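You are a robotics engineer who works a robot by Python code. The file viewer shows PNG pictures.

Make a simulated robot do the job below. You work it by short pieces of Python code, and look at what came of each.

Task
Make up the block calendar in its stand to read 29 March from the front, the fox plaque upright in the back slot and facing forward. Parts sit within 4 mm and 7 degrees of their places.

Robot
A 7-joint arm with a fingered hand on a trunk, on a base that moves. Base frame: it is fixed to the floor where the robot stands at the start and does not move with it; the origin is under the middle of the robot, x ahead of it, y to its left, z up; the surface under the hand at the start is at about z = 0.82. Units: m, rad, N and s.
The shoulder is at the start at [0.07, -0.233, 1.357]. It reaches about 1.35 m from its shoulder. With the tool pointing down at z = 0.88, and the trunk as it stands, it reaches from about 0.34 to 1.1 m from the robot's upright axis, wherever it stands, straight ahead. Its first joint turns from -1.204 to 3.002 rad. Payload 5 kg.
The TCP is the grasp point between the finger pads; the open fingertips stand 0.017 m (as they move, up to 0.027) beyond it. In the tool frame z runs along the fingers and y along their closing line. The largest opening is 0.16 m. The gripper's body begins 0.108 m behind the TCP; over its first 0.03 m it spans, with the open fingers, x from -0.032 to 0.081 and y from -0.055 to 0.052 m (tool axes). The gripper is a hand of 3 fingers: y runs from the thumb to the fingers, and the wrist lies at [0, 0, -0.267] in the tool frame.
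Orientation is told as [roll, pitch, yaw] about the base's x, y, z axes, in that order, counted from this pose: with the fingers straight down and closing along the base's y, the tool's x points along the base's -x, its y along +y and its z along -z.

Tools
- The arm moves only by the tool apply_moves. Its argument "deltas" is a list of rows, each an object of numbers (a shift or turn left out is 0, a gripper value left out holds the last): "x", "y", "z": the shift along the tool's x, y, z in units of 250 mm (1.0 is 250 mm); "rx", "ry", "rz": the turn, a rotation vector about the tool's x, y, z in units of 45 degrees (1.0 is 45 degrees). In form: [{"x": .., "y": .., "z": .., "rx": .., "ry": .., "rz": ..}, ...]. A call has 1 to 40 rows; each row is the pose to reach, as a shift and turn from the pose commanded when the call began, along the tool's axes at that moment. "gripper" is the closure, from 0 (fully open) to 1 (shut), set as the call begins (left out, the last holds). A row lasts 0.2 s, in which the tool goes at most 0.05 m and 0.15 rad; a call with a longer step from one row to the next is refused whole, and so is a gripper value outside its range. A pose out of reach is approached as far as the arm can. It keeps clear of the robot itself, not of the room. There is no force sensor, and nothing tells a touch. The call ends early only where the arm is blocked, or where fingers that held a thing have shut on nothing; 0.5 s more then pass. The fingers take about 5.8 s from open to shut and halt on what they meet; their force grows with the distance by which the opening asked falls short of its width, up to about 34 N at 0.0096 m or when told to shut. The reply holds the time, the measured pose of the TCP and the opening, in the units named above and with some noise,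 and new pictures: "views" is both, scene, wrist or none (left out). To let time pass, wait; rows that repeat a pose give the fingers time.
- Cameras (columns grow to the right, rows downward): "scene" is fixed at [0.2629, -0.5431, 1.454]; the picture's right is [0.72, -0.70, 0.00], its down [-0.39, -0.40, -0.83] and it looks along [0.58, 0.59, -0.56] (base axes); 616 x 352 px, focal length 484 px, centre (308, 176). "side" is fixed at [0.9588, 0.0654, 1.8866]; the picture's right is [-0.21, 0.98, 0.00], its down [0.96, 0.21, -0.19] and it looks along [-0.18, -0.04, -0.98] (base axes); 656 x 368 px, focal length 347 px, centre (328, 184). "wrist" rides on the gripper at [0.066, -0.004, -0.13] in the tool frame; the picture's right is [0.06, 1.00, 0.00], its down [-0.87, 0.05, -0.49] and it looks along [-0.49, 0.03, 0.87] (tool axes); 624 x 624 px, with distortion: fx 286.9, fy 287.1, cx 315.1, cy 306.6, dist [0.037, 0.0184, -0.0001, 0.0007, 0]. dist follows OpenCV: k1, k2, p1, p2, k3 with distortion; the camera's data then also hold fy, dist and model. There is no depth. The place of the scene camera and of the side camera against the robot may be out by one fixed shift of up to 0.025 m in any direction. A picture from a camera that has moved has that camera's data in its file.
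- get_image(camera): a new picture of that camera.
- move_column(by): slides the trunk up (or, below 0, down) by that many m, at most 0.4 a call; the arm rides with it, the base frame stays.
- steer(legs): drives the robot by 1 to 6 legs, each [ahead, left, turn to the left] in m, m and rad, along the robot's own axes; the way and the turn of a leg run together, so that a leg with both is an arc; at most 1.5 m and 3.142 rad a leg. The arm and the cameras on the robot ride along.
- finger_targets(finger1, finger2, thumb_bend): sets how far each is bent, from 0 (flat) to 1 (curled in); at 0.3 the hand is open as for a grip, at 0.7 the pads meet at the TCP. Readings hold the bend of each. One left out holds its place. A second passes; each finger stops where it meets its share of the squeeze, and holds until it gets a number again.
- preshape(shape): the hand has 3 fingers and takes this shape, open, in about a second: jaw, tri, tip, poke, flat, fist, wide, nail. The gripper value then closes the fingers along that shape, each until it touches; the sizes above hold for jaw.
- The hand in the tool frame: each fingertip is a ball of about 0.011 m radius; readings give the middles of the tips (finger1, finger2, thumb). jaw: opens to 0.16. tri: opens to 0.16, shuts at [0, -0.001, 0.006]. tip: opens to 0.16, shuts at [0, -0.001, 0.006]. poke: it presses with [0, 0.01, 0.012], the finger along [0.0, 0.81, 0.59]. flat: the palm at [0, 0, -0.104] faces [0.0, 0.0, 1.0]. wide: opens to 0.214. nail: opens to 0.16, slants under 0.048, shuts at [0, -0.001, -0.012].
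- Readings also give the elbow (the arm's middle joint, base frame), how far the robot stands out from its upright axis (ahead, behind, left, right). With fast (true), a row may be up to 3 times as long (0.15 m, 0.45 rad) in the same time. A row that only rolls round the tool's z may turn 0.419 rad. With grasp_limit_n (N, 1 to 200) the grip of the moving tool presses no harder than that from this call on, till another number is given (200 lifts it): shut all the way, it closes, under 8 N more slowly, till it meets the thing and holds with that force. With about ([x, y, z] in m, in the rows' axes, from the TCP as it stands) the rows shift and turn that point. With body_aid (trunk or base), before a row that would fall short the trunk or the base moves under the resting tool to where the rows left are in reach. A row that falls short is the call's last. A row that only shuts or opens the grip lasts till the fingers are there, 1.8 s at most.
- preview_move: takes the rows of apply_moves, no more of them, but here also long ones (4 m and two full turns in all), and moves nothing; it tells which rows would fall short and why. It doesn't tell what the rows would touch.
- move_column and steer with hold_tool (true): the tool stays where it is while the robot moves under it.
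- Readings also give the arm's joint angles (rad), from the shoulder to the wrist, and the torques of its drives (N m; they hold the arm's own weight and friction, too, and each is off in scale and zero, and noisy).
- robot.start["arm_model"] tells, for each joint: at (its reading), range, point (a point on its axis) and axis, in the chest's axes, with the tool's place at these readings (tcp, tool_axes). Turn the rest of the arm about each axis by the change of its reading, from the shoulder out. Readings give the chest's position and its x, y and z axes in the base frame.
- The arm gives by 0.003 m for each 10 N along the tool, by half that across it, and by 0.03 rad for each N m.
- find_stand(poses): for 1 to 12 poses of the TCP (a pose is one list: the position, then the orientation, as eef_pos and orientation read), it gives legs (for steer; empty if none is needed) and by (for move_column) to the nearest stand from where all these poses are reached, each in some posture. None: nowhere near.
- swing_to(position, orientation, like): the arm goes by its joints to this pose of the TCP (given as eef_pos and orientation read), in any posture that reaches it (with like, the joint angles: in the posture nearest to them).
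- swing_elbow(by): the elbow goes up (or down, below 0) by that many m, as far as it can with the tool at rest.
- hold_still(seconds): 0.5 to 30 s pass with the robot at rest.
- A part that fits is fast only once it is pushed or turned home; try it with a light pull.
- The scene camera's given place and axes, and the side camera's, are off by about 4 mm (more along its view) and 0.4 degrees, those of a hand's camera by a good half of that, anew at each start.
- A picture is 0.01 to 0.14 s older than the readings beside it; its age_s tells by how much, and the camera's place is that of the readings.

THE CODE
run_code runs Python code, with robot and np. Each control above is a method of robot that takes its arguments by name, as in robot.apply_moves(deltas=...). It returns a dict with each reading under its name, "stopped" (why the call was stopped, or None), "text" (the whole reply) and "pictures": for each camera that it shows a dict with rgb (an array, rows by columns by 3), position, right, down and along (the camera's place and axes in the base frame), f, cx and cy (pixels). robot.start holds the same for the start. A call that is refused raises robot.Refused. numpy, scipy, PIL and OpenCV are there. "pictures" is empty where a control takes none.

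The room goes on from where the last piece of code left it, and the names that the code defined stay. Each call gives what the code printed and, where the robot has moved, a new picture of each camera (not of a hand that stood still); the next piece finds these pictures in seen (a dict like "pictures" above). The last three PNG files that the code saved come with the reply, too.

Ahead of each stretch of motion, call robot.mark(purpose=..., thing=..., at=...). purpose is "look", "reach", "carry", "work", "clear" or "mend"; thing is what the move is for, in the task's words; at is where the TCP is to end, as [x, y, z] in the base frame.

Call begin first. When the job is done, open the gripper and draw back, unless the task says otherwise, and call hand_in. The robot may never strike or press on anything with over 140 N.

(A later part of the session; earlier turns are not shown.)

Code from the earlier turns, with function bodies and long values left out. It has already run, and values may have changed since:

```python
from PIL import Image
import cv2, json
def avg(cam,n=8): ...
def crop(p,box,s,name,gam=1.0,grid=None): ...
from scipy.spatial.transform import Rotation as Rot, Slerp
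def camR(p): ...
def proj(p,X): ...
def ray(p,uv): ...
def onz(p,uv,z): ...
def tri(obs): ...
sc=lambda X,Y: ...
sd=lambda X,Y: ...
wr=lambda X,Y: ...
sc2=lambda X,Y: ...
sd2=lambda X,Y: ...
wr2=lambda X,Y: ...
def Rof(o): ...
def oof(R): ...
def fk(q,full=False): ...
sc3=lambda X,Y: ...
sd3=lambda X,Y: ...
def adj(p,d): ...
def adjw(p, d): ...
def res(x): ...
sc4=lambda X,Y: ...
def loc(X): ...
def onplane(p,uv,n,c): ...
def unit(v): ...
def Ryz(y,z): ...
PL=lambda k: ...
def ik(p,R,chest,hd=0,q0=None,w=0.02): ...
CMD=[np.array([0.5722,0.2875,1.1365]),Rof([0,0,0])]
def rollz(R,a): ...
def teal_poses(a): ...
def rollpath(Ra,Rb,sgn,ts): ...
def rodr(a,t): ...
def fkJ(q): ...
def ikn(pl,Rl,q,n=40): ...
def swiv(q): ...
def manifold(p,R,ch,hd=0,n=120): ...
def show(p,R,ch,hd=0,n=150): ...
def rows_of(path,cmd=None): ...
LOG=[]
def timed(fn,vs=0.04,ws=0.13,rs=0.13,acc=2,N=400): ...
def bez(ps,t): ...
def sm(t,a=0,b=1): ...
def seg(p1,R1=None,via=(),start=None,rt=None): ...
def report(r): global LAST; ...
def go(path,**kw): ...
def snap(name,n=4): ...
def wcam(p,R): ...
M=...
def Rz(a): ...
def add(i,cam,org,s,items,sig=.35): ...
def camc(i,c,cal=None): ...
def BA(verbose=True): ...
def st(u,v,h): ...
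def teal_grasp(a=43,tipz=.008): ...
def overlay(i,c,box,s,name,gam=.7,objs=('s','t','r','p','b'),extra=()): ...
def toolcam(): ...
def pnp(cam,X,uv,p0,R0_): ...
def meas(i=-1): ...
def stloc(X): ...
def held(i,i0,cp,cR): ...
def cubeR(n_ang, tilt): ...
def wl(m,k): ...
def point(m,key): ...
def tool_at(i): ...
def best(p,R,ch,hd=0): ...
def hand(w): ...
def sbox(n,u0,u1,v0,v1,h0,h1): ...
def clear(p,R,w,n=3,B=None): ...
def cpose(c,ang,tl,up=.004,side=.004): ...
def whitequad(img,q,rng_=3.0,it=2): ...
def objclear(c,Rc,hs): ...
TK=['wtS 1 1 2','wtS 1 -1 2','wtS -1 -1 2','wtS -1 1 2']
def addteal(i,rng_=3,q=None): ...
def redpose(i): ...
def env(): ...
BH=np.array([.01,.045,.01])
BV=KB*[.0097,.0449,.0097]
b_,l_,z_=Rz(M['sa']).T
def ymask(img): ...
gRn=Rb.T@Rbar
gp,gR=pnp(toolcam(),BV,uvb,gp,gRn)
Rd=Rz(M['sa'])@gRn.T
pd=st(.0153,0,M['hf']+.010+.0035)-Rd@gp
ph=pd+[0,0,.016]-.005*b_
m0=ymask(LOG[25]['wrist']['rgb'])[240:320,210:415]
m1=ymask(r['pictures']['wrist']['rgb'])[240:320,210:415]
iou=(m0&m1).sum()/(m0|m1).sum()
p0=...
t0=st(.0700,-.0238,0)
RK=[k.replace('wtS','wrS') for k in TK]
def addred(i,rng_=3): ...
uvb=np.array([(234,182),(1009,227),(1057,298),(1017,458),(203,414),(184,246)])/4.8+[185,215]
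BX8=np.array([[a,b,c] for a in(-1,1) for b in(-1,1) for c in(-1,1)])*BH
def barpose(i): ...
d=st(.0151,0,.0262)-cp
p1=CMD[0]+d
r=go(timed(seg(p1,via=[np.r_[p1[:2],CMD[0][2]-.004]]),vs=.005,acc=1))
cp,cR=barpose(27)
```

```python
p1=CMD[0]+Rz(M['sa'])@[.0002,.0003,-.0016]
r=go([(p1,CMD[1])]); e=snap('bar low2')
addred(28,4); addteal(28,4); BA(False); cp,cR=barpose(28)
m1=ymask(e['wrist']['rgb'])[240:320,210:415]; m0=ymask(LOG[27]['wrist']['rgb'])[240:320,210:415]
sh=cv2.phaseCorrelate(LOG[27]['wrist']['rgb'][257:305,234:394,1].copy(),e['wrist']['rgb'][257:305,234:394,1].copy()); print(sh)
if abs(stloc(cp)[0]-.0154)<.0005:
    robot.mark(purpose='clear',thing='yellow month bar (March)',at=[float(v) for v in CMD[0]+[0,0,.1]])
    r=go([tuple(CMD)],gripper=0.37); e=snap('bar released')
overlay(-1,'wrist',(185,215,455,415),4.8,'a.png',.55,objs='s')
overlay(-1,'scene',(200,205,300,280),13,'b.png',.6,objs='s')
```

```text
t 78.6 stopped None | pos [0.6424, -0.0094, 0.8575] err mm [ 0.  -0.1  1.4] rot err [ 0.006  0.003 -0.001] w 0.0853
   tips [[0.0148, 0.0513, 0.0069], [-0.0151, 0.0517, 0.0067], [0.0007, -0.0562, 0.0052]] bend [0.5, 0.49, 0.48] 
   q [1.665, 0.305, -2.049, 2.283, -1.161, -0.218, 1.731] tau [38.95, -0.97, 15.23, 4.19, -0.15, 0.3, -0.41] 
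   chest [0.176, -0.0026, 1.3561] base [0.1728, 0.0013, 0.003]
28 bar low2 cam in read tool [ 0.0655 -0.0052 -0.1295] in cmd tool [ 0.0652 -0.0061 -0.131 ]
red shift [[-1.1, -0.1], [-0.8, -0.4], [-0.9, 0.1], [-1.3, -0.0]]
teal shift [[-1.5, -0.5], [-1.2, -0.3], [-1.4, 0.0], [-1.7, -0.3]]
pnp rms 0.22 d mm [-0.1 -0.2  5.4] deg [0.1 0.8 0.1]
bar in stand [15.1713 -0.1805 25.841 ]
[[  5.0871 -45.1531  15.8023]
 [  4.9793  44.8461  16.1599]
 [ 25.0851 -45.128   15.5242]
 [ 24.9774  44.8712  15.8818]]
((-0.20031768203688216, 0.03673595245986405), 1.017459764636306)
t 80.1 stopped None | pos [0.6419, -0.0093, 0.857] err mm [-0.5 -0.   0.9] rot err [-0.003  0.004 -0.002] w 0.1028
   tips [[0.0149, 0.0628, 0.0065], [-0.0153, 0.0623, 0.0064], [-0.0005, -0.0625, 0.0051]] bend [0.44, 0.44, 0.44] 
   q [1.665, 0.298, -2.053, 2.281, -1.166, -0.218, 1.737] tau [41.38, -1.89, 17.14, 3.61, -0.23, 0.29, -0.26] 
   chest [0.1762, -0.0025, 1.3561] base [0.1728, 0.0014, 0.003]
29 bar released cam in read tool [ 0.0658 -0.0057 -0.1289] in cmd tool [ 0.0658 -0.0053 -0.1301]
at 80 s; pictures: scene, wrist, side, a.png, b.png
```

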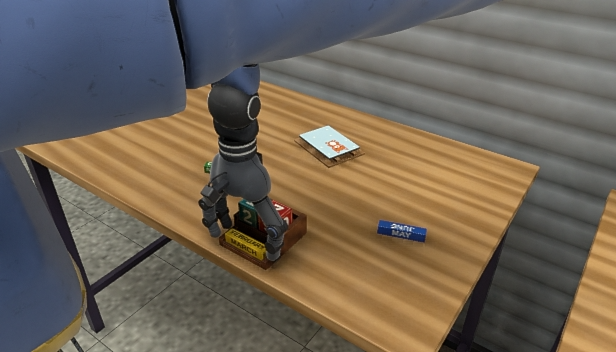

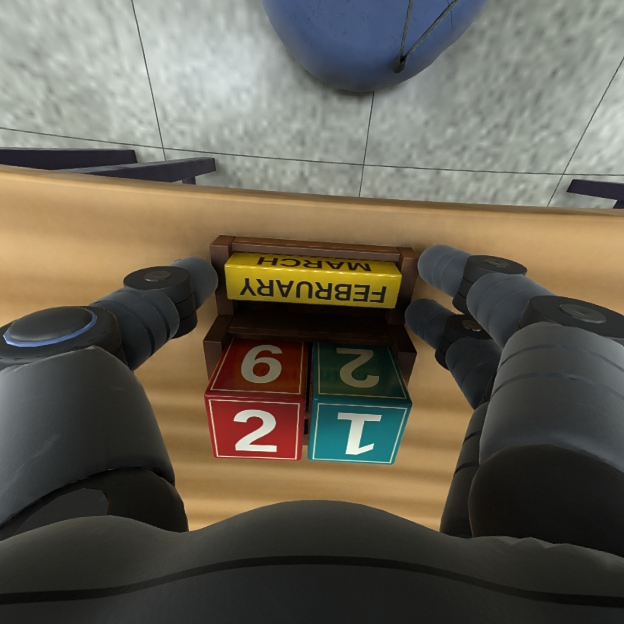

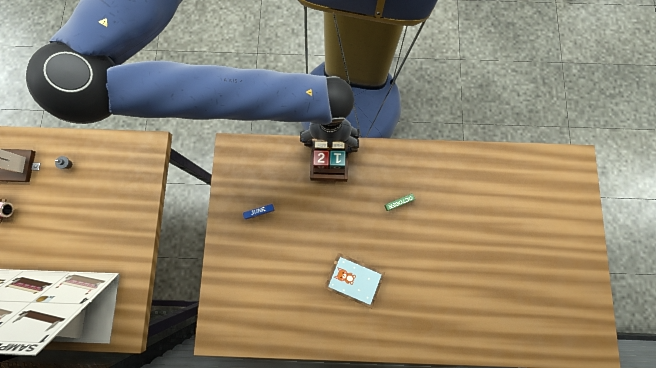

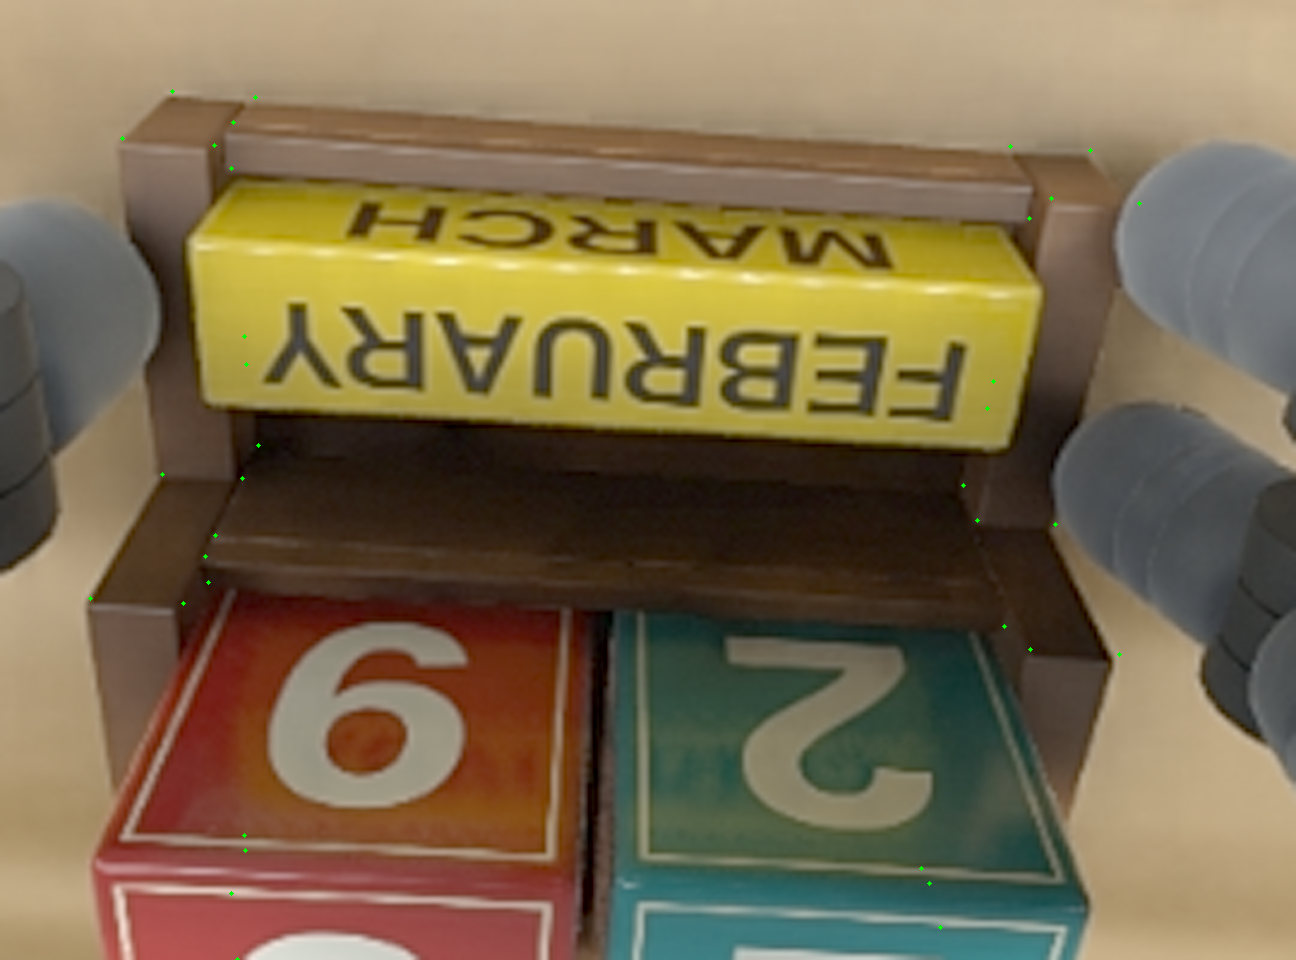

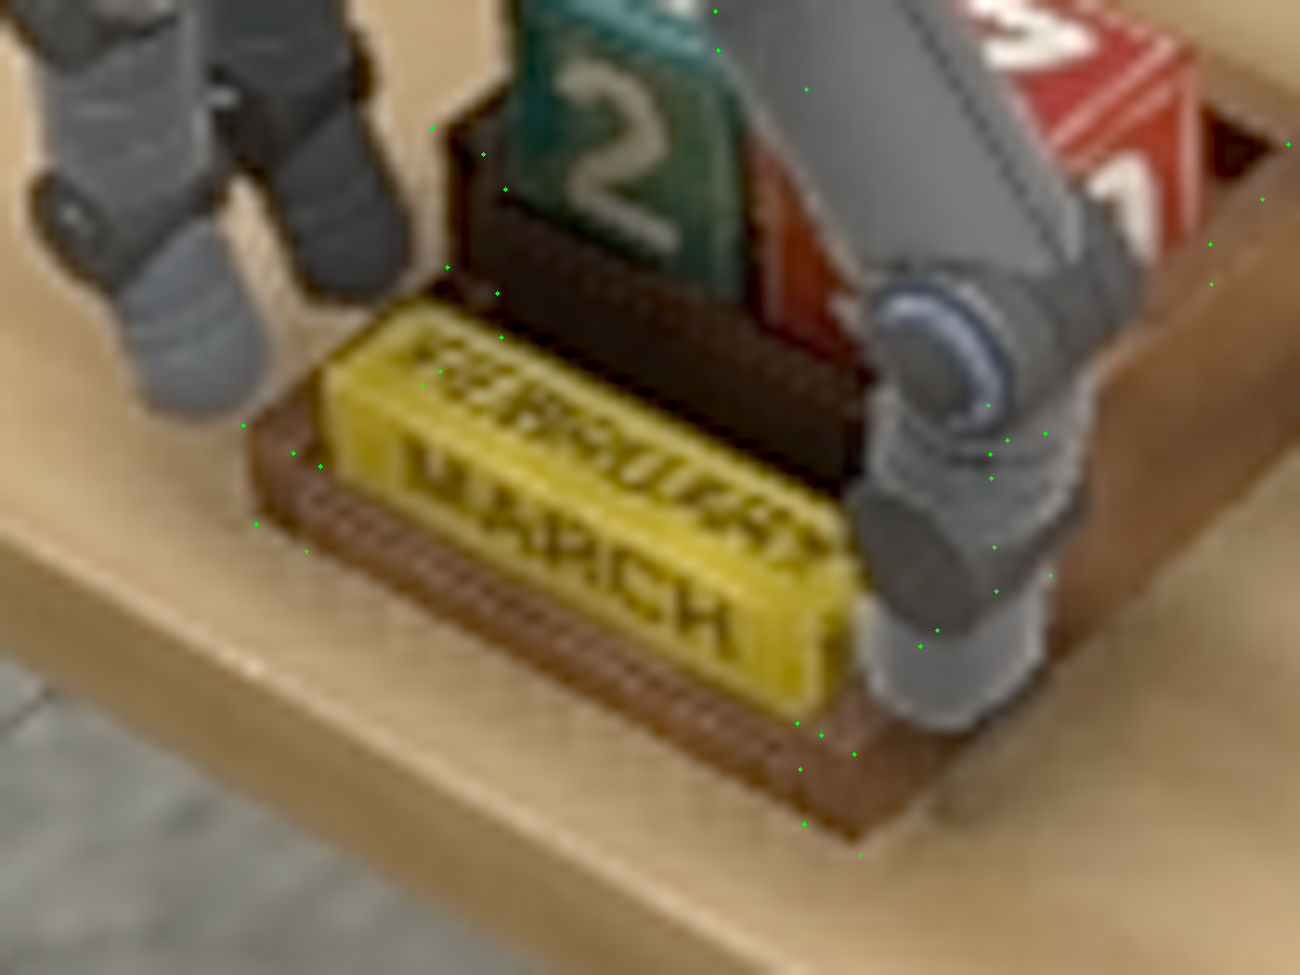

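```python
cpH,cRH=barpose(27); camH=camc(27,'wrist')
XT=[cRH.T@(onplane(camH,np.array(u)/4.8+[185,215],cRH[:,0],cpH-cRH[:,0]*.01)-cpH) for u in ((364,207),(880,235),(338,245),(900,275))]
addred(29,4); addteal(29,4); BA(False)
uv29=np.array([(1044,291),(1007,452),(206,405),(188,237),(370,201),(871,232),(345,235),(893,270)])/4.8+[185,215]
cp,cR=pnp(camc(29,'wrist'),np.r_[BV[2:],XT],uv29,st(.0153,0,M['hf']+.01),Rz(M['sa'])); print('bar in stand',stloc(cp)*1000)
_env2=env
def env(): return _env2()+[sbox('bar',.005,.0255,-.045,.045,.0104,.0305)]
ENV=env(); b_,l_,z_=Rz(M['sa']).T
pu=Rz(M['pa'])[:,0]; plc=np.array([M['px'],M['py'],M['zt']+.0173])
Rp=Ryz(np.cross(-z_,pu),-z_); pp=plc+.037*pu+[0,0,.0055]
Rd=Ryz(-l_,b_); pd=st(.109-.0055,0,.015+.065+.037)
print(clear(pd,Rd,.088,4))
for dz in (.045,.08):
  for q in range(1):
    mid=(pp+pd)/2+[0,0,.13]
    print(robot.preview_move(deltas=rows_of([(CMD[0]+[0,0,.1],CMD[1]),(pp+[0,0,.08],Rp),(pp,Rp),(pp+[0,0,.1],Rp),(pd+[0,0,dz]+.05*b_,Rd),(pd+[0,0,dz],Rd),(pd,Rd)]))['text'])
for ch in ([0.176,0,1.356],[0.176,0,1.5]):
    print(ch,'pick'); show(pp,Rp,ch,n=80); print(ch,'hover'); show(pd+[0,0,.045],Rd,ch,n=80)
```

```text
pnp rms 0.22 d mm [ 0.  -0.5  6. ] deg [-0.3  0.8  0.1]
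bar in stand [15.2143 -0.4993 26.3906]
[[  5.1647 -45.5405  16.6284]
 [  4.9732  44.4591  16.4481]
 [ 25.1625 -45.4985  16.3353]
 [ 24.971   44.5011  16.1551]]
red shift [[-1.1, 1.3], [-1.4, 1.3], [-1.5, 1.3], [-1.3, 1.2]]
teal shift [[-1.0, 1.2], [-1.2, 1.4], [-1.2, 1.3], [-1.0, 1.2]]
pnp rms 0.35 d mm [ 0.3 -0.5  1. ] deg [-1.  -1.1 -0.6]
bar in stand [15.4912 -0.569  21.4017]
[(16.7, 'red', 'f20'), (29.2, 'teal', 'th1'), (32.1, 'bar', 'stub'), (42.5, 'upwall', 'f22')]
would fall short: row 5, 6, 7 (row 5: the arm would meet the robot's body; short by 0.128 m and 1.204 rad; another posture of the arm reaches the last pose; with body_aid the robot looks for a place from which the rows are in reach)
fingertips at the last pose, as now bent (base frame): [[0.746, -0.055, 0.952], [0.746, -0.055, 0.922], [0.722, 0.067, 0.937]]
would fall short: row 5, 6, 7 (row 5: the arm would meet the robot's body; short by 0.14 m and 1.274 rad; another posture of the arm reaches the last pose; with body_aid the robot looks for a place from which the rows are in reach)
fingertips at the last pose, as now bent (base frame): [[0.746, -0.055, 0.952], [0.746, -0.055, 0.922], [0.722, 0.067, 0.937]]
[0.176, 0, 1.356] pick
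     87 [ 1.38  0.1  -1.58  1.16 -1.47 -0.16 -0.34] margin 0.00 [ 0.79 -0.25  1.25]
    111 [ 1.59  0.06 -1.99  1.24 -1.18  0.15 -0.19] margin 0.28 [ 0.8  -0.23  1.35]
    127 [ 1.71 -0.   -2.22  1.28 -0.98  0.31 -0.06] margin 0.35 [ 0.8  -0.2   1.41]
    150 [ 1.86 -0.15 -2.57  1.34 -0.58  0.49  0.2 ] margin 0.00 [ 0.78 -0.13  1.49]
[0.176, 0, 1.356] hover
    -61 [-0.67 -0.4  -0.22  2.37 -0.23 -0.27  1.17] margin 0.00 [-0.05 -0.01  0.93]
    -36 [-0.55 -0.08 -0.46  2.37  0.18 -0.27  1.22] margin 0.14 [-0.02 -0.17  0.86]
    -15 [-0.39  0.16 -0.69  2.37  0.54 -0.28  1.26] margin 0.15 [ 0.05 -0.3   0.83]
      2 [-0.22  0.32 -0.92  2.36  0.82 -0.3   1.29] margin 0.15 [ 0.14 -0.38  0.82]
     32 [ 0.19  0.49 -1.41  2.35  1.33 -0.34  1.33] margin 0.14 [ 0.34 -0.46  0.85]
[0.176, 0, 1.5] pick
    -18 [ 0.67 -0.32  0.05  0.92 -1.47 -1.86 -1.34] margin 0.00 [ 0.6  -0.06  1.11]
      1 [ 0.52 -0.21 -0.37  1.21  0.06 -1.77 -2.6 ] margin 0.19 [ 0.54 -0.1   1.05]
     15 [ 0.65 -0.21 -0.65  1.    1.24 -1.82  2.72] margin 0.18 [ 0.6  -0.09  1.09]
     68 [ 1.1   0.04 -1.33  0.93 -1.44 -0.5  -0.6 ] margin 0.02 [ 0.75 -0.22  1.26]
     87 [ 1.24  0.05 -1.65  0.98 -1.31 -0.22 -0.47] margin 0.16 [ 0.77 -0.22  1.32]
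    117 [ 1.45 -0.02 -2.13  1.07 -1.02  0.15 -0.22] margin 0.38 [ 0.79 -0.19  1.42]
    145 [ 1.62 -0.16 -2.57  1.16 -0.62  0.4   0.1 ] margin 0.00 [ 0.79 -0.12  1.5 ]
[0.176, 0, 1.5] hover
    -65 [-0.65 -0.4  -0.07  2.11 -0.35 -0.01  1.19] margin 0.00 [-0.04 -0.01  1.07]
    -44 [-0.6  -0.13 -0.3   2.11  0.    0.01  1.3 ] margin 0.27 [-0.04 -0.15  1.02]
    -18 [-0.45  0.17 -0.61  2.11  0.43 -0.02  1.43] margin 0.40 [ 0.03 -0.31  0.99]
      1 [-0.28  0.35 -0.88  2.1   0.75 -0.07  1.52] margin 0.42 [ 0.12 -0.4   0.98]
     23 [-0.01  0.49 -1.24  2.08  1.1  -0.15  1.6 ] margin 0.37 [ 0.25 -0.47  0.99]
     39 [ 0.22  0.53 -1.54  2.06  1.35 -0.23  1.65] margin 0.12 [ 0.35 -0.48  1.01]
at 80 s; pictures: scene, wrist, side
```

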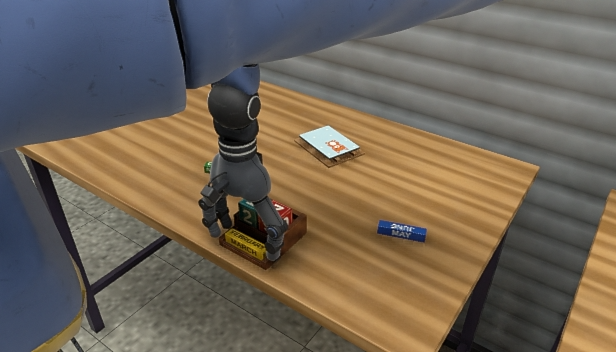

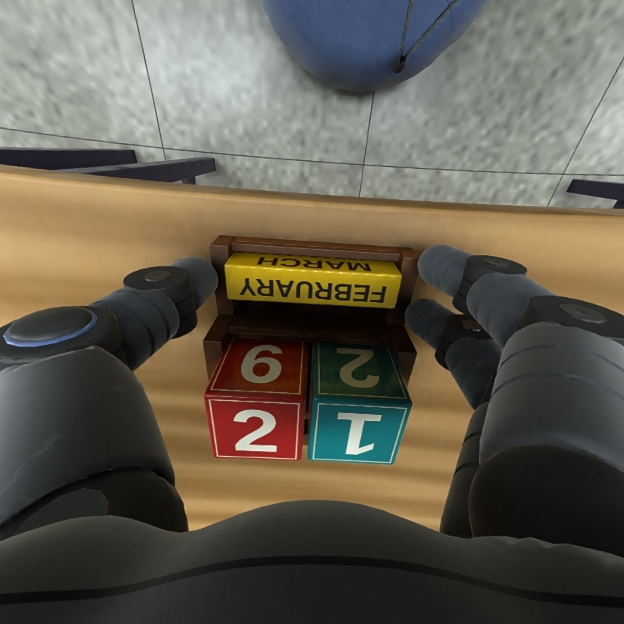

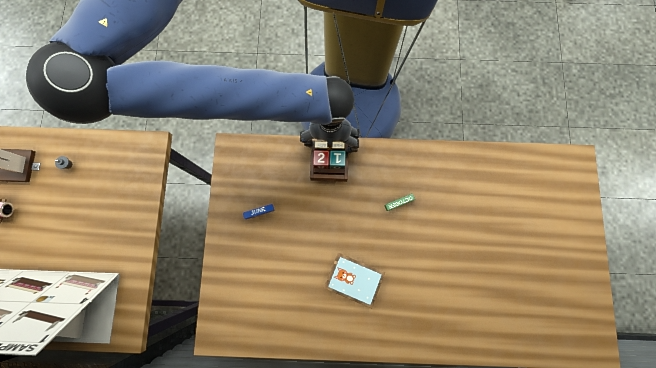

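```python
pre_=[(CMD[0]+[0,0,.1],CMD[1]),(pp+[0,0,.08],Rp),(pp,Rp),(pp+[0,0,.06],Rp)]
for back in (.17,.27,.35):
    sh=np.array([back,0,0])
    sl=Slerp([0,1],Rot.from_matrix([Rp,Rd]))
    a=pp+[0,0,.06]; c=pd+sh+[0,0,.09]
    path=[(bez([a,a+[0,0,.08],c],t),sl(t).as_matrix()) for t in np.linspace(0,1,9)[1:]]
    print(back,robot.preview_move(deltas=rows_of(pre_+path+[(pd+sh,Rd),(pd+sh-.08*b_+[0,0,.05],Rd)]))['text'])
    show(pd+[0,0,.045],Rd,[.176-back,0,1.356],n=100)
```

```text
0.17 would fall short: row 10, 11, 12, 13, 14 (row 10: the arm would meet the robot's body; short by 0.02 m and 0.192 rad; another posture of the arm reaches the last pose; with body_aid the robot looks for a place from which the rows are in reach)
fingertips at the last pose, as now bent (base frame): [[0.837, -0.069, 1.002], [0.837, -0.069, 0.972], [0.814, 0.053, 0.987]]
    -38 [-0.28 -0.4  -0.12  2.16 -0.16 -0.4   1.21] margin 0.00 [-0.03 -0.01  0.85]
    -24 [-0.24 -0.22 -0.27  2.16  0.04 -0.4   1.29] margin 0.18 [-0.02 -0.1   0.82]
     15 [-0.01  0.23 -0.7   2.15  0.59 -0.44  1.49] margin 0.37 [ 0.09 -0.34  0.8 ]
     51 [ 0.39  0.5  -1.25  2.13  1.1  -0.56  1.64] margin 0.37 [ 0.28 -0.47  0.89]
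     74 [ 0.72  0.53 -1.68  2.11  1.43 -0.66  1.72] margin 0.03 [ 0.4  -0.49  0.98]
    117 [ 1.51  0.3  -2.26  2.13 -1.03 -1.97 -1.52] margin 0.04 [ 0.61 -0.37  1.3 ]
    134 [ 1.67  0.16 -2.49  2.15 -0.64 -1.92 -1.64] margin 0.08 [ 0.63 -0.3   1.38]
0.27 would fall short: row 11, 12, 13, 14 (row 11: joint 3, 5 at its end (1 is at the shoulder); short by 0.021 m and 0.262 rad; another posture of the arm reaches the last pose; with body_aid the robot looks for a place from which the rows are in reach)
fingertips at the last pose, as now bent (base frame): [[0.937, -0.069, 1.002], [0.937, -0.069, 0.972], [0.914, 0.053, 0.986]]
    -32 [-0.08 -0.4  -0.06  1.99 -0.15 -0.42  1.23] margin 0.00 [-0.03 -0.01  0.84]
    -14 [-0.04 -0.18 -0.25  1.99  0.08 -0.42  1.36] margin 0.23 [-0.01 -0.13  0.8 ]
      6 [ 0.04  0.06 -0.48  1.99  0.32 -0.44  1.51] margin 0.46 [ 0.03 -0.25  0.8 ]
     22 [ 0.15  0.23 -0.68  1.98  0.52 -0.47  1.62] margin 0.53 [ 0.08 -0.34  0.82]
     39 [ 0.31  0.38 -0.93  1.97  0.74 -0.53  1.74] margin 0.54 [ 0.16 -0.42  0.86]
     59 [ 0.54  0.5  -1.24  1.96  0.96 -0.62  1.87] margin 0.50 [ 0.24 -0.47  0.93]
     90 [ 0.97  0.53 -1.83  1.93  1.33 -0.8   2.04] margin 0.14 [ 0.38 -0.48  1.07]
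    142 [ 1.75  0.07 -2.57  1.97 -0.79 -1.72 -1.37] margin 0.00 [ 0.53 -0.25  1.43]
0.35 would fall short: row 12, 13 (row 12: joint 3, 5 at its end (1 is at the shoulder); short by 0.029 m and 0.297 rad; another posture of the arm reaches the last pose; with body_aid the robot looks for a place from which the rows are in reach)
fingertips at the last pose, as now bent (base frame): [[1.017, -0.069, 1.002], [1.017, -0.069, 0.972], [0.994, 0.053, 0.986]]
    -30 [ 0.07 -0.4   0.01  1.84 -0.15 -0.41  1.23] margin 0.00 [-0.03 -0.01  0.84]
    -15 [ 0.09 -0.22 -0.17  1.84  0.02 -0.4   1.36] margin 0.18 [-0.02 -0.1   0.82]
     13 [ 0.2   0.1  -0.5   1.84  0.33 -0.43  1.62] margin 0.50 [ 0.03 -0.27  0.81]
     35 [ 0.35  0.3  -0.79  1.83  0.56 -0.5   1.81] margin 0.69 [ 0.1  -0.37  0.86]
     51 [ 0.51  0.43 -1.05  1.82  0.73 -0.57  1.95] margin 0.70 [ 0.17 -0.44  0.91]
     67 [ 0.7   0.5  -1.33  1.8   0.88 -0.65  2.08] margin 0.58 [ 0.23 -0.47  0.97]
    101 [ 1.14  0.5  -1.95  1.77  1.18 -0.87  2.35] margin 0.28 [ 0.35 -0.47  1.13]
at 80 s; pictures: scene, wrist, side
```

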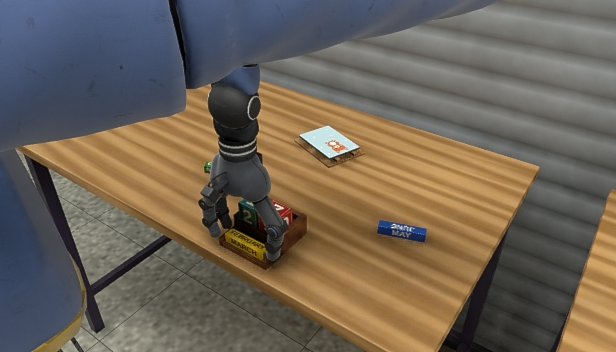

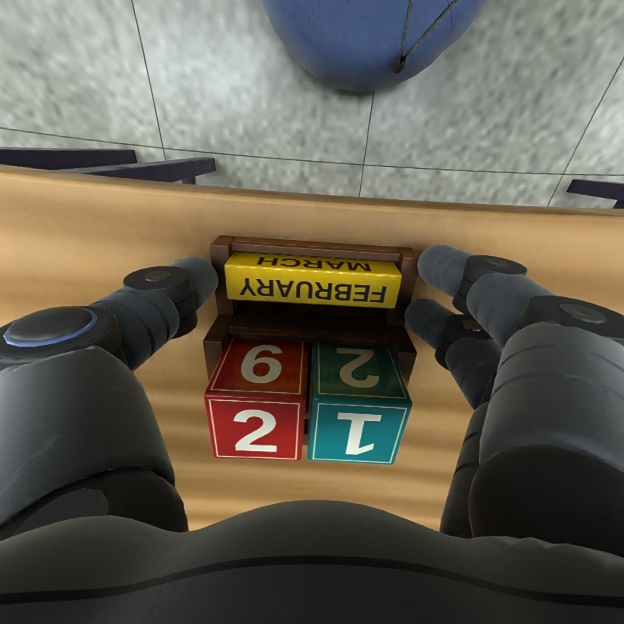

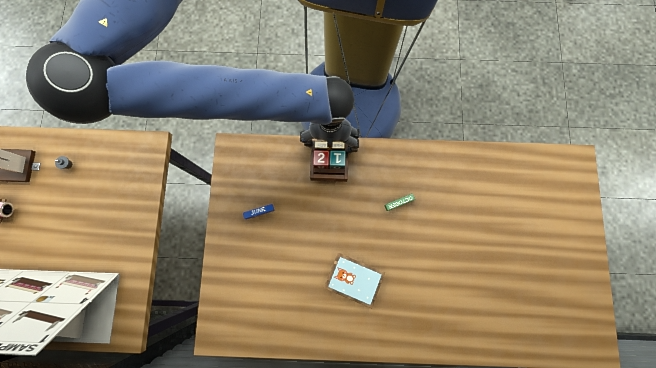

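```python
qa=np.array([1.65,.05,-2.05,1.28,-1.15,.2,-.15]); qb=np.array([.3,.42,-1.05,2.1,.9,-.6,1.6]); ch=np.array([.176,0,1.356])
for t in np.linspace(0,1,6):
    p,R,_,_=fkJ(qa+(qb-qa)*t); print(t,p+ch,R[:,2],R[:,0])
def turnup(t,Ra=Rp,Rb_=Rd):
    R=fkJ(qa+(qb-qa)*t)[1]; e0=Rot.from_matrix(Ra@fkJ(qa)[1].T).as_rotvec(); e1=Rot.from_matrix(Rb_@fkJ(qb)[1].T).as_rotvec()
    return (Rot.from_rotvec(e0*(1-t)+e1*t)*Rot.from_matrix(R)).as_matrix()
for back in (0,.1,.17,.27):
    sh=np.array([back,0,0]); a=pp+[0,0,.06]; c=pd+sh+[0,0,.075]
    path=[(bez([a,a+[0,0,.08],c],t),turnup(t)) for t in np.linspace(0,1,11)[1:]]
    print(back,robot.preview_move(deltas=rows_of(pre_+path+[(pd+sh,Rd),(pd+sh-.05*b_+[0,0,.03],Rd)]))['text'])
```

```text
0.0 [1.012  0.1029 0.8605] [ 0.0071 -0.0184 -0.9998] [-0.1664 -0.9859  0.0169]
0.2 [0.8947 0.3032 0.7935] [-0.0417  0.5116 -0.8582] [-0.4681 -0.7689 -0.4356]
0.4 [0.8311 0.425  0.8663] [ 0.0619  0.8798 -0.4713] [-0.8574 -0.1948 -0.4763]
0.6000000000000001 [0.858  0.4076 0.9766] [ 0.3837  0.9201 -0.0792] [-0.9213  0.3873  0.0361]
0.8 [0.9205 0.2518 1.0248] [0.7668 0.637  0.0795] [-0.4945  0.5071  0.706 ]
1.0 [0.9291 0.0165 0.9845] [ 0.9809  0.1897 -0.043 ] [0.0353 0.0437 0.9985]
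0 every row is in reach
fingertips at the last pose, as now bent (base frame): [[0.697, -0.064, 0.982], [0.697, -0.064, 0.952], [0.673, 0.058, 0.967]]
0.1 every row is in reach
fingertips at the last pose, as now bent (base frame): [[0.797, -0.064, 0.982], [0.797, -0.064, 0.952], [0.773, 0.058, 0.967]]
0.17 every row is in reach
fingertips at the last pose, as now bent (base frame): [[0.867, -0.064, 0.982], [0.867, -0.064, 0.952], [0.843, 0.058, 0.966]]
0.27 every row is in reach
fingertips at the last pose, as now bent (base frame): [[0.967, -0.063, 0.982], [0.967, -0.064, 0.952], [0.943, 0.058, 0.966]]
at 80 s; pictures: scene, wrist, side
```

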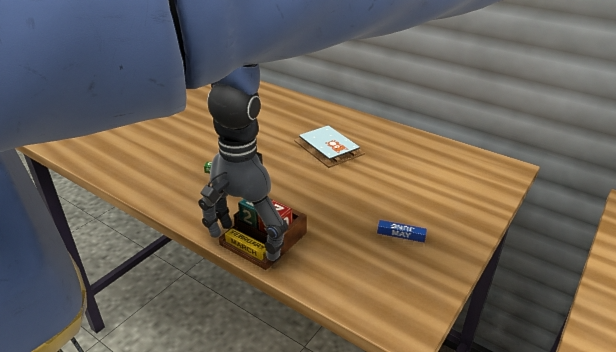

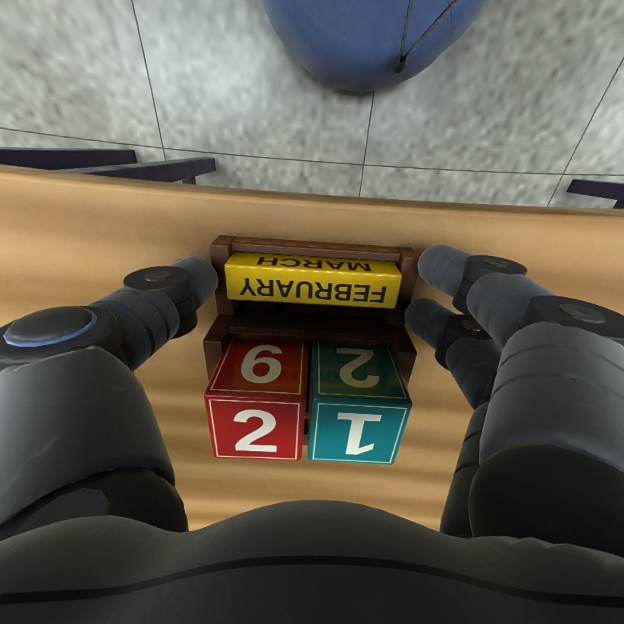

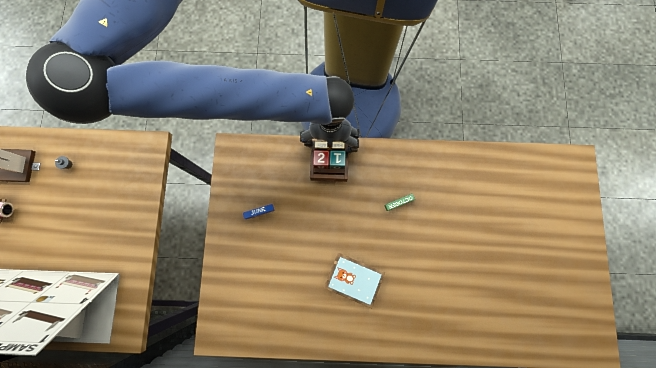

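```python
p0=CMD[0].copy(); pe=pp+[0,0,.045]
f=seg(pe,Rp,via=[p0+[-.012,0,.07],p0+[-.01,0,.14],(p0+pe)/2+[0,0,.09],pe+[-.01,0,.05]],rt=(.2,.95)); path=timed(f,vs=.04,ws=.14,acc=3)
print(len(path),[clear(p,R,.108,1)[0] for p,R in path[:8]])
pv=robot.preview_move(deltas=rows_of(path)); print(pv['text'])
if pv['text'].startswith('every'):
    robot.mark(purpose='reach',thing='fox plaque',at=[float(v) for v in pp])
    r=go(path,gripper=0.31); e=snap('plaque pre')
    overlay(-1,'wrist',(200,170,430,400),5.5,'a.png',.8,objs='p')
    overlay(-1,'scene',(210,180,315,275),11,'b.png',.7,objs='')
```

```text
16 [(5.3, 'upwall', 'f20'), (11.3, 'upwall', 'f20'), (16.6, 'teal', 'f20'), (28.6, 'red', 'th0'), (39.7, 'red', 'th0'), (49.0, 'teal', 'f10'), (50.9, 'teal', 'f10'), (60.3, 'teal', 'f10')]
every row is in reach
fingertips at the last pose, as now bent (base frame): [[0.95, 0.105, 0.881], [0.956, 0.134, 0.881], [1.075, 0.098, 0.882]]
t 83.8 stopped None | pos [1.0158, 0.1094, 0.8868] err mm [ 1.3  0.5 -0.6] rot err [-0.007  0.003 -0.001] w 0.1066
   tips [[0.015, 0.0645, 0.006], [-0.015, 0.0651, 0.0061], [0.0008, -0.0682, 0.0049]] bend [0.43, 0.43, 0.44] 
   q [1.756, 0.023, -2.157, 1.33, -1.049, 0.307, -0.056] tau [54.72, 1.37, 17.9, -4.96, -0.15, 0.21, -0.29] 
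   chest [0.1785, -0.0028, 1.3578] base [0.1728, 0.0013, 0.003]
30 plaque pre cam in read tool [ 0.068  -0.005  -0.1281] in cmd tool [ 0.0664 -0.0064 -0.128 ]
at 84 s; pictures: scene, wrist, side, a.png, b.png
```

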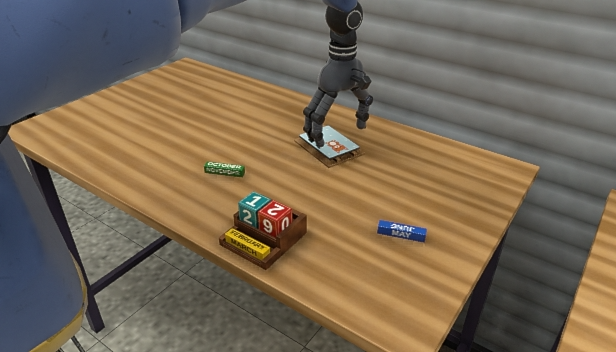

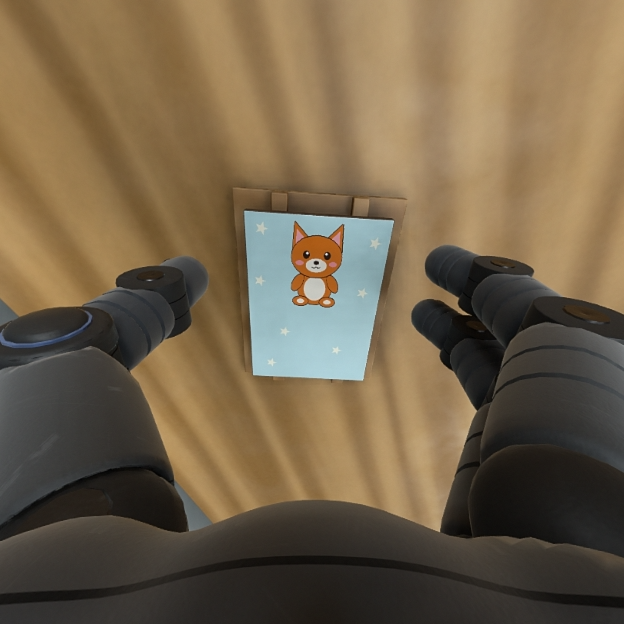

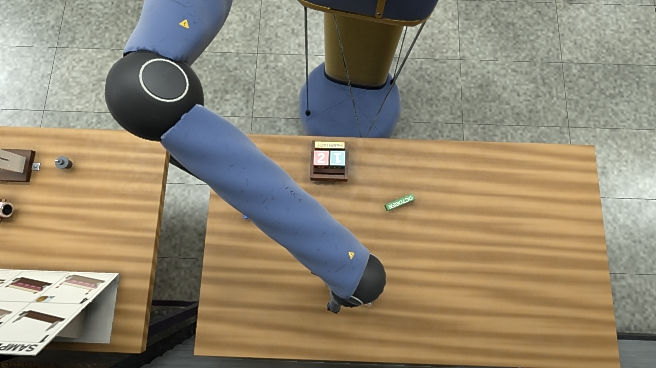

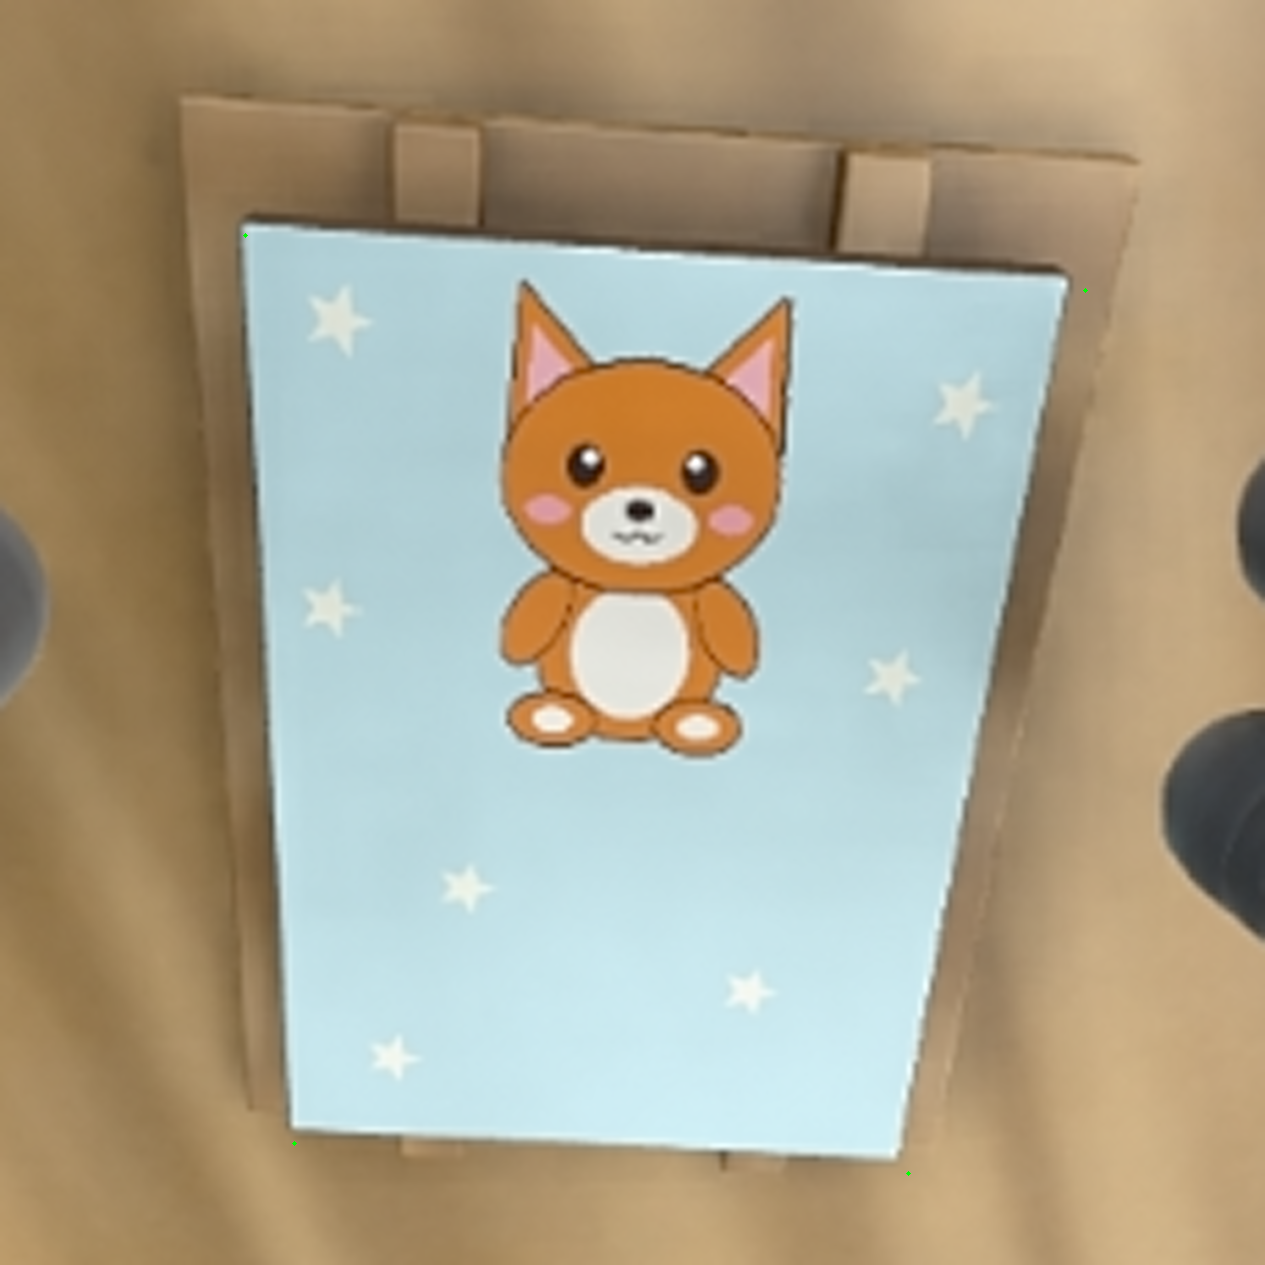

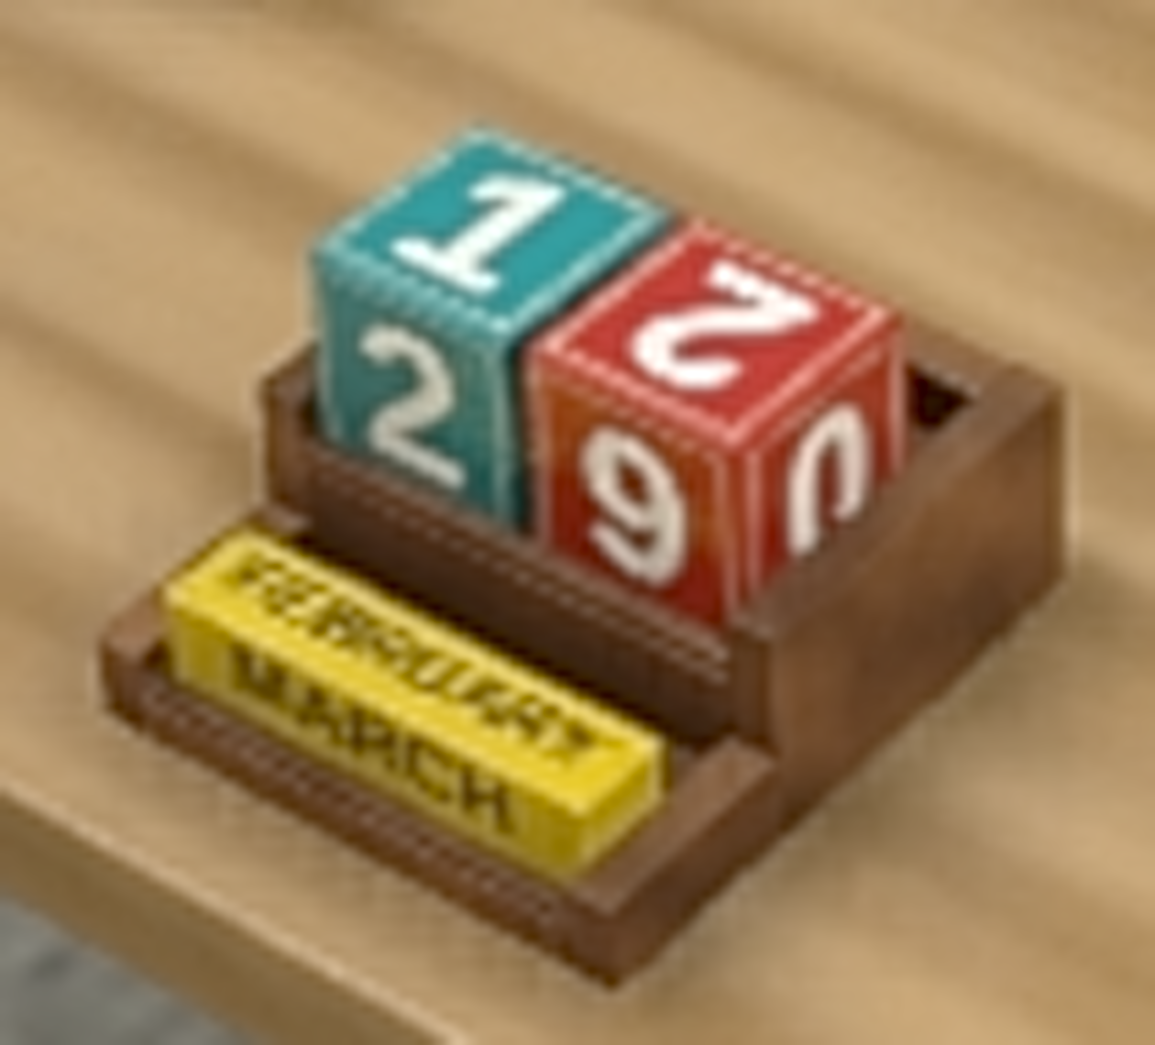

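```python
add(30,'wrist',(200,170),5.5,{'p 1 1':(241,224),'p 1 -1':(1069,278),'p -1 -1':(898,1160),'p -1 1':(291,1129)},.15)
BA()
c4=camc(4,'wrist'); u4=lambda X,Y:np.array([180+X/7,Y/7]); u30=lambda X,Y:np.array([200+X/5.5,170+Y/5.5])
X=point(M,('p',1,-1)); n=unit(np.r_[(X-c4['position'])[:2],0])
print('plaque top/bottom',onplane(c4,u4(937,305),n,X)-[0,0,M['zt']],onplane(c4,u4(931,343),n,X)-[0,0,M['zt']])
Xb,er=tri([(c4,u4(972,490)),(camc(30,'wrist'),u30(1142,164))]); print('board',Xb-[0,0,M['zt']],er,onplane(c4,u4(965,524),n,Xb)-[0,0,M['zt']], Rz(M['pa']).T@(Xb-[M['px'],M['py'],0]))
Xr,er=tri([(c4,u4(1040,310)),(camc(30,'wrist'),u30(934,157))]); print('rail top',Xr-[0,0,M['zt']],er)
PX=np.array([(1,1,0),(1,-1,0),(-1,-1,0),(-1,1,0)])*[.065,.045,0]
cp,cR=pnp(camc(30,'wrist'),PX,[u30(241,224),u30(1069,278),u30(898,1160),u30(291,1129)],np.array([M['px'],M['py'],M['zt']+.02]),Rz(M['pa']))
print((tool_at(30)[0]-CMD[0])*1000)
a=crop(LOG[5]['wrist'],(260,0,350,62),12,None,.6); b=crop(LOG[6]['wrist'],(260,0,350,50),12,None,.6); Image.fromarray(np.vstack([a,b])).save('a.png')
```

```text
cost 195.1940513980843 985
zt 819.4(0.6), sx 627.2(0.3), sy -13.2(0.2), sa 10.3(0.1), wo 56.3(0.1), wi 46.5(0.1), h1 18.9(0.2), h2 45.2(0.2), uS 42.8(0.1), uB 123.6(0.2), uW 112.4(0.2), uR0 93.5(0.4), uR1 105.9(0.2), hR 39.1(0.3), hF 31.8(0.2), uL 46.5(0.2), hL 36.1(0.3), ul 4.6(0.1), hl 13.1(0.2), ur0 26.0(0.1), ur1 29.8(0.1), hf 10.5(0.3), c 43.8(0.1), tx 691.2(0.4), ty -193.6(0.4), ta 159.6(0.1), rx 836.1(0.4), ry -65.2(0.3), ra 138.9(0.1), px 1021.5(0.7), py 145.3(0.4), pa -100.2(0.1), pH 130.2(0.4), pW 90.9(0.3), ph 19.5(0.3), bx 1182.8(1.1), by -161.6(0.7), ba 37.1(0.4), bL 92.6(0.6), bw 20.1(0.5), cc 44.8(0.1), cw 39.0(0.1), tSx 691.4(0.3), tSy 22.7(0.2), tSa 10.3(0.1), rSx 700.7(0.3), rSy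 -24.2(0.2), rSa 10.2(0.1)
sh [ -1.2 -11.9 -13.2]; scene [-0.   0.6  0.8 -5.  -2.7 -2.7]; side [-0.  -0.8 -1.1 -1.4  1.5  1. ]; wrist [ 0.4  1.1  0.1 -0.7 -1.5 -3.1]; pp [ 0.1 -0.1]; v0 [ 0.7 -0.  -0.5  0.1  0.5  0.3]; v1 [-0.8  0.1  0.2  0.9 -0.7  1.1]; v2 [-0.1  0.3 -1.  -0.1 -0.1 -0.7]; v4 [ 0.3  0.7  1.1 -0.3  0.2  0.3]; v5 [ 0.   0.9 -0.9 -0.4 -0.4 -0.2]; v6 [-0.2 -0.5 -0.4  0.   0.  -0.1]; v7 [ 0.1  0.4 -0.3 -0.  -0.1  0. ]; v8 [-0.   0.2 -0.   0.2 -0.1  0.5]; v10 [ 0.2 -0.3  0.4 -0.5  0.1 -0.5]; v9 [-0.2  0.3  0.1  0.7  0.3  0.1]; v15 [-0.   0.1  1.3 -0.3  0.2 -0.3]; v16 [-0.8 -1.2  0.3 -0.  -0.6 -0.7]; v17 [ 0.  -0.3 -0.8  0.  -0.  -0.2]; v18 [-0.7 -0.8 -0.1  0.1 -0.2  0. ]; v19 [-0.7 -0.8 -0.2  0.1 -0.3  0.3]; v26 [ 0.1  0.1  0.5 -0.3  0.1 -0.4]; v27 [ 0.8  0.4  1.3 -0.   0.2 -0.5]; v28 [ 0.4 -0.2 -0.5 -0.4  0.3  0.3]; v29 [ 0.4 -0.5  0.3  0.3  0.3 -0.1]; v30 [ 0.7  1.4 -0.9 -0.2 -0.1 -0.1]; 
  out (1, 'wrist', ('r', -1.0, 1.0, 1.0)) [-0.2  1.2]
  out (10, 'wrist', ('s', 'uB', '-wo', '0')) [ 0.  -1.5]
plaque top/bottom [0.9652 0.0893 0.0195] [0.9651 0.09   0.0151]
board [0.954  0.0809 0.0055] [array([-0.1, -0. ]), array([-0. , -0.2])] [0.9538 0.0816 0.0009] [ 0.0754 -0.055   0.8249]
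rail top [0.9787 0.0763 0.0132] [array([0.3, 0.1]), array([0.1, 0.5])]
pnp rms 0.2 d mm [-0.  -0.5  0.7] deg [-0.4  0.2  0. ]
[ 1.5013 -0.4883 -0.8156]
at 84 s; pictures: a.png
```

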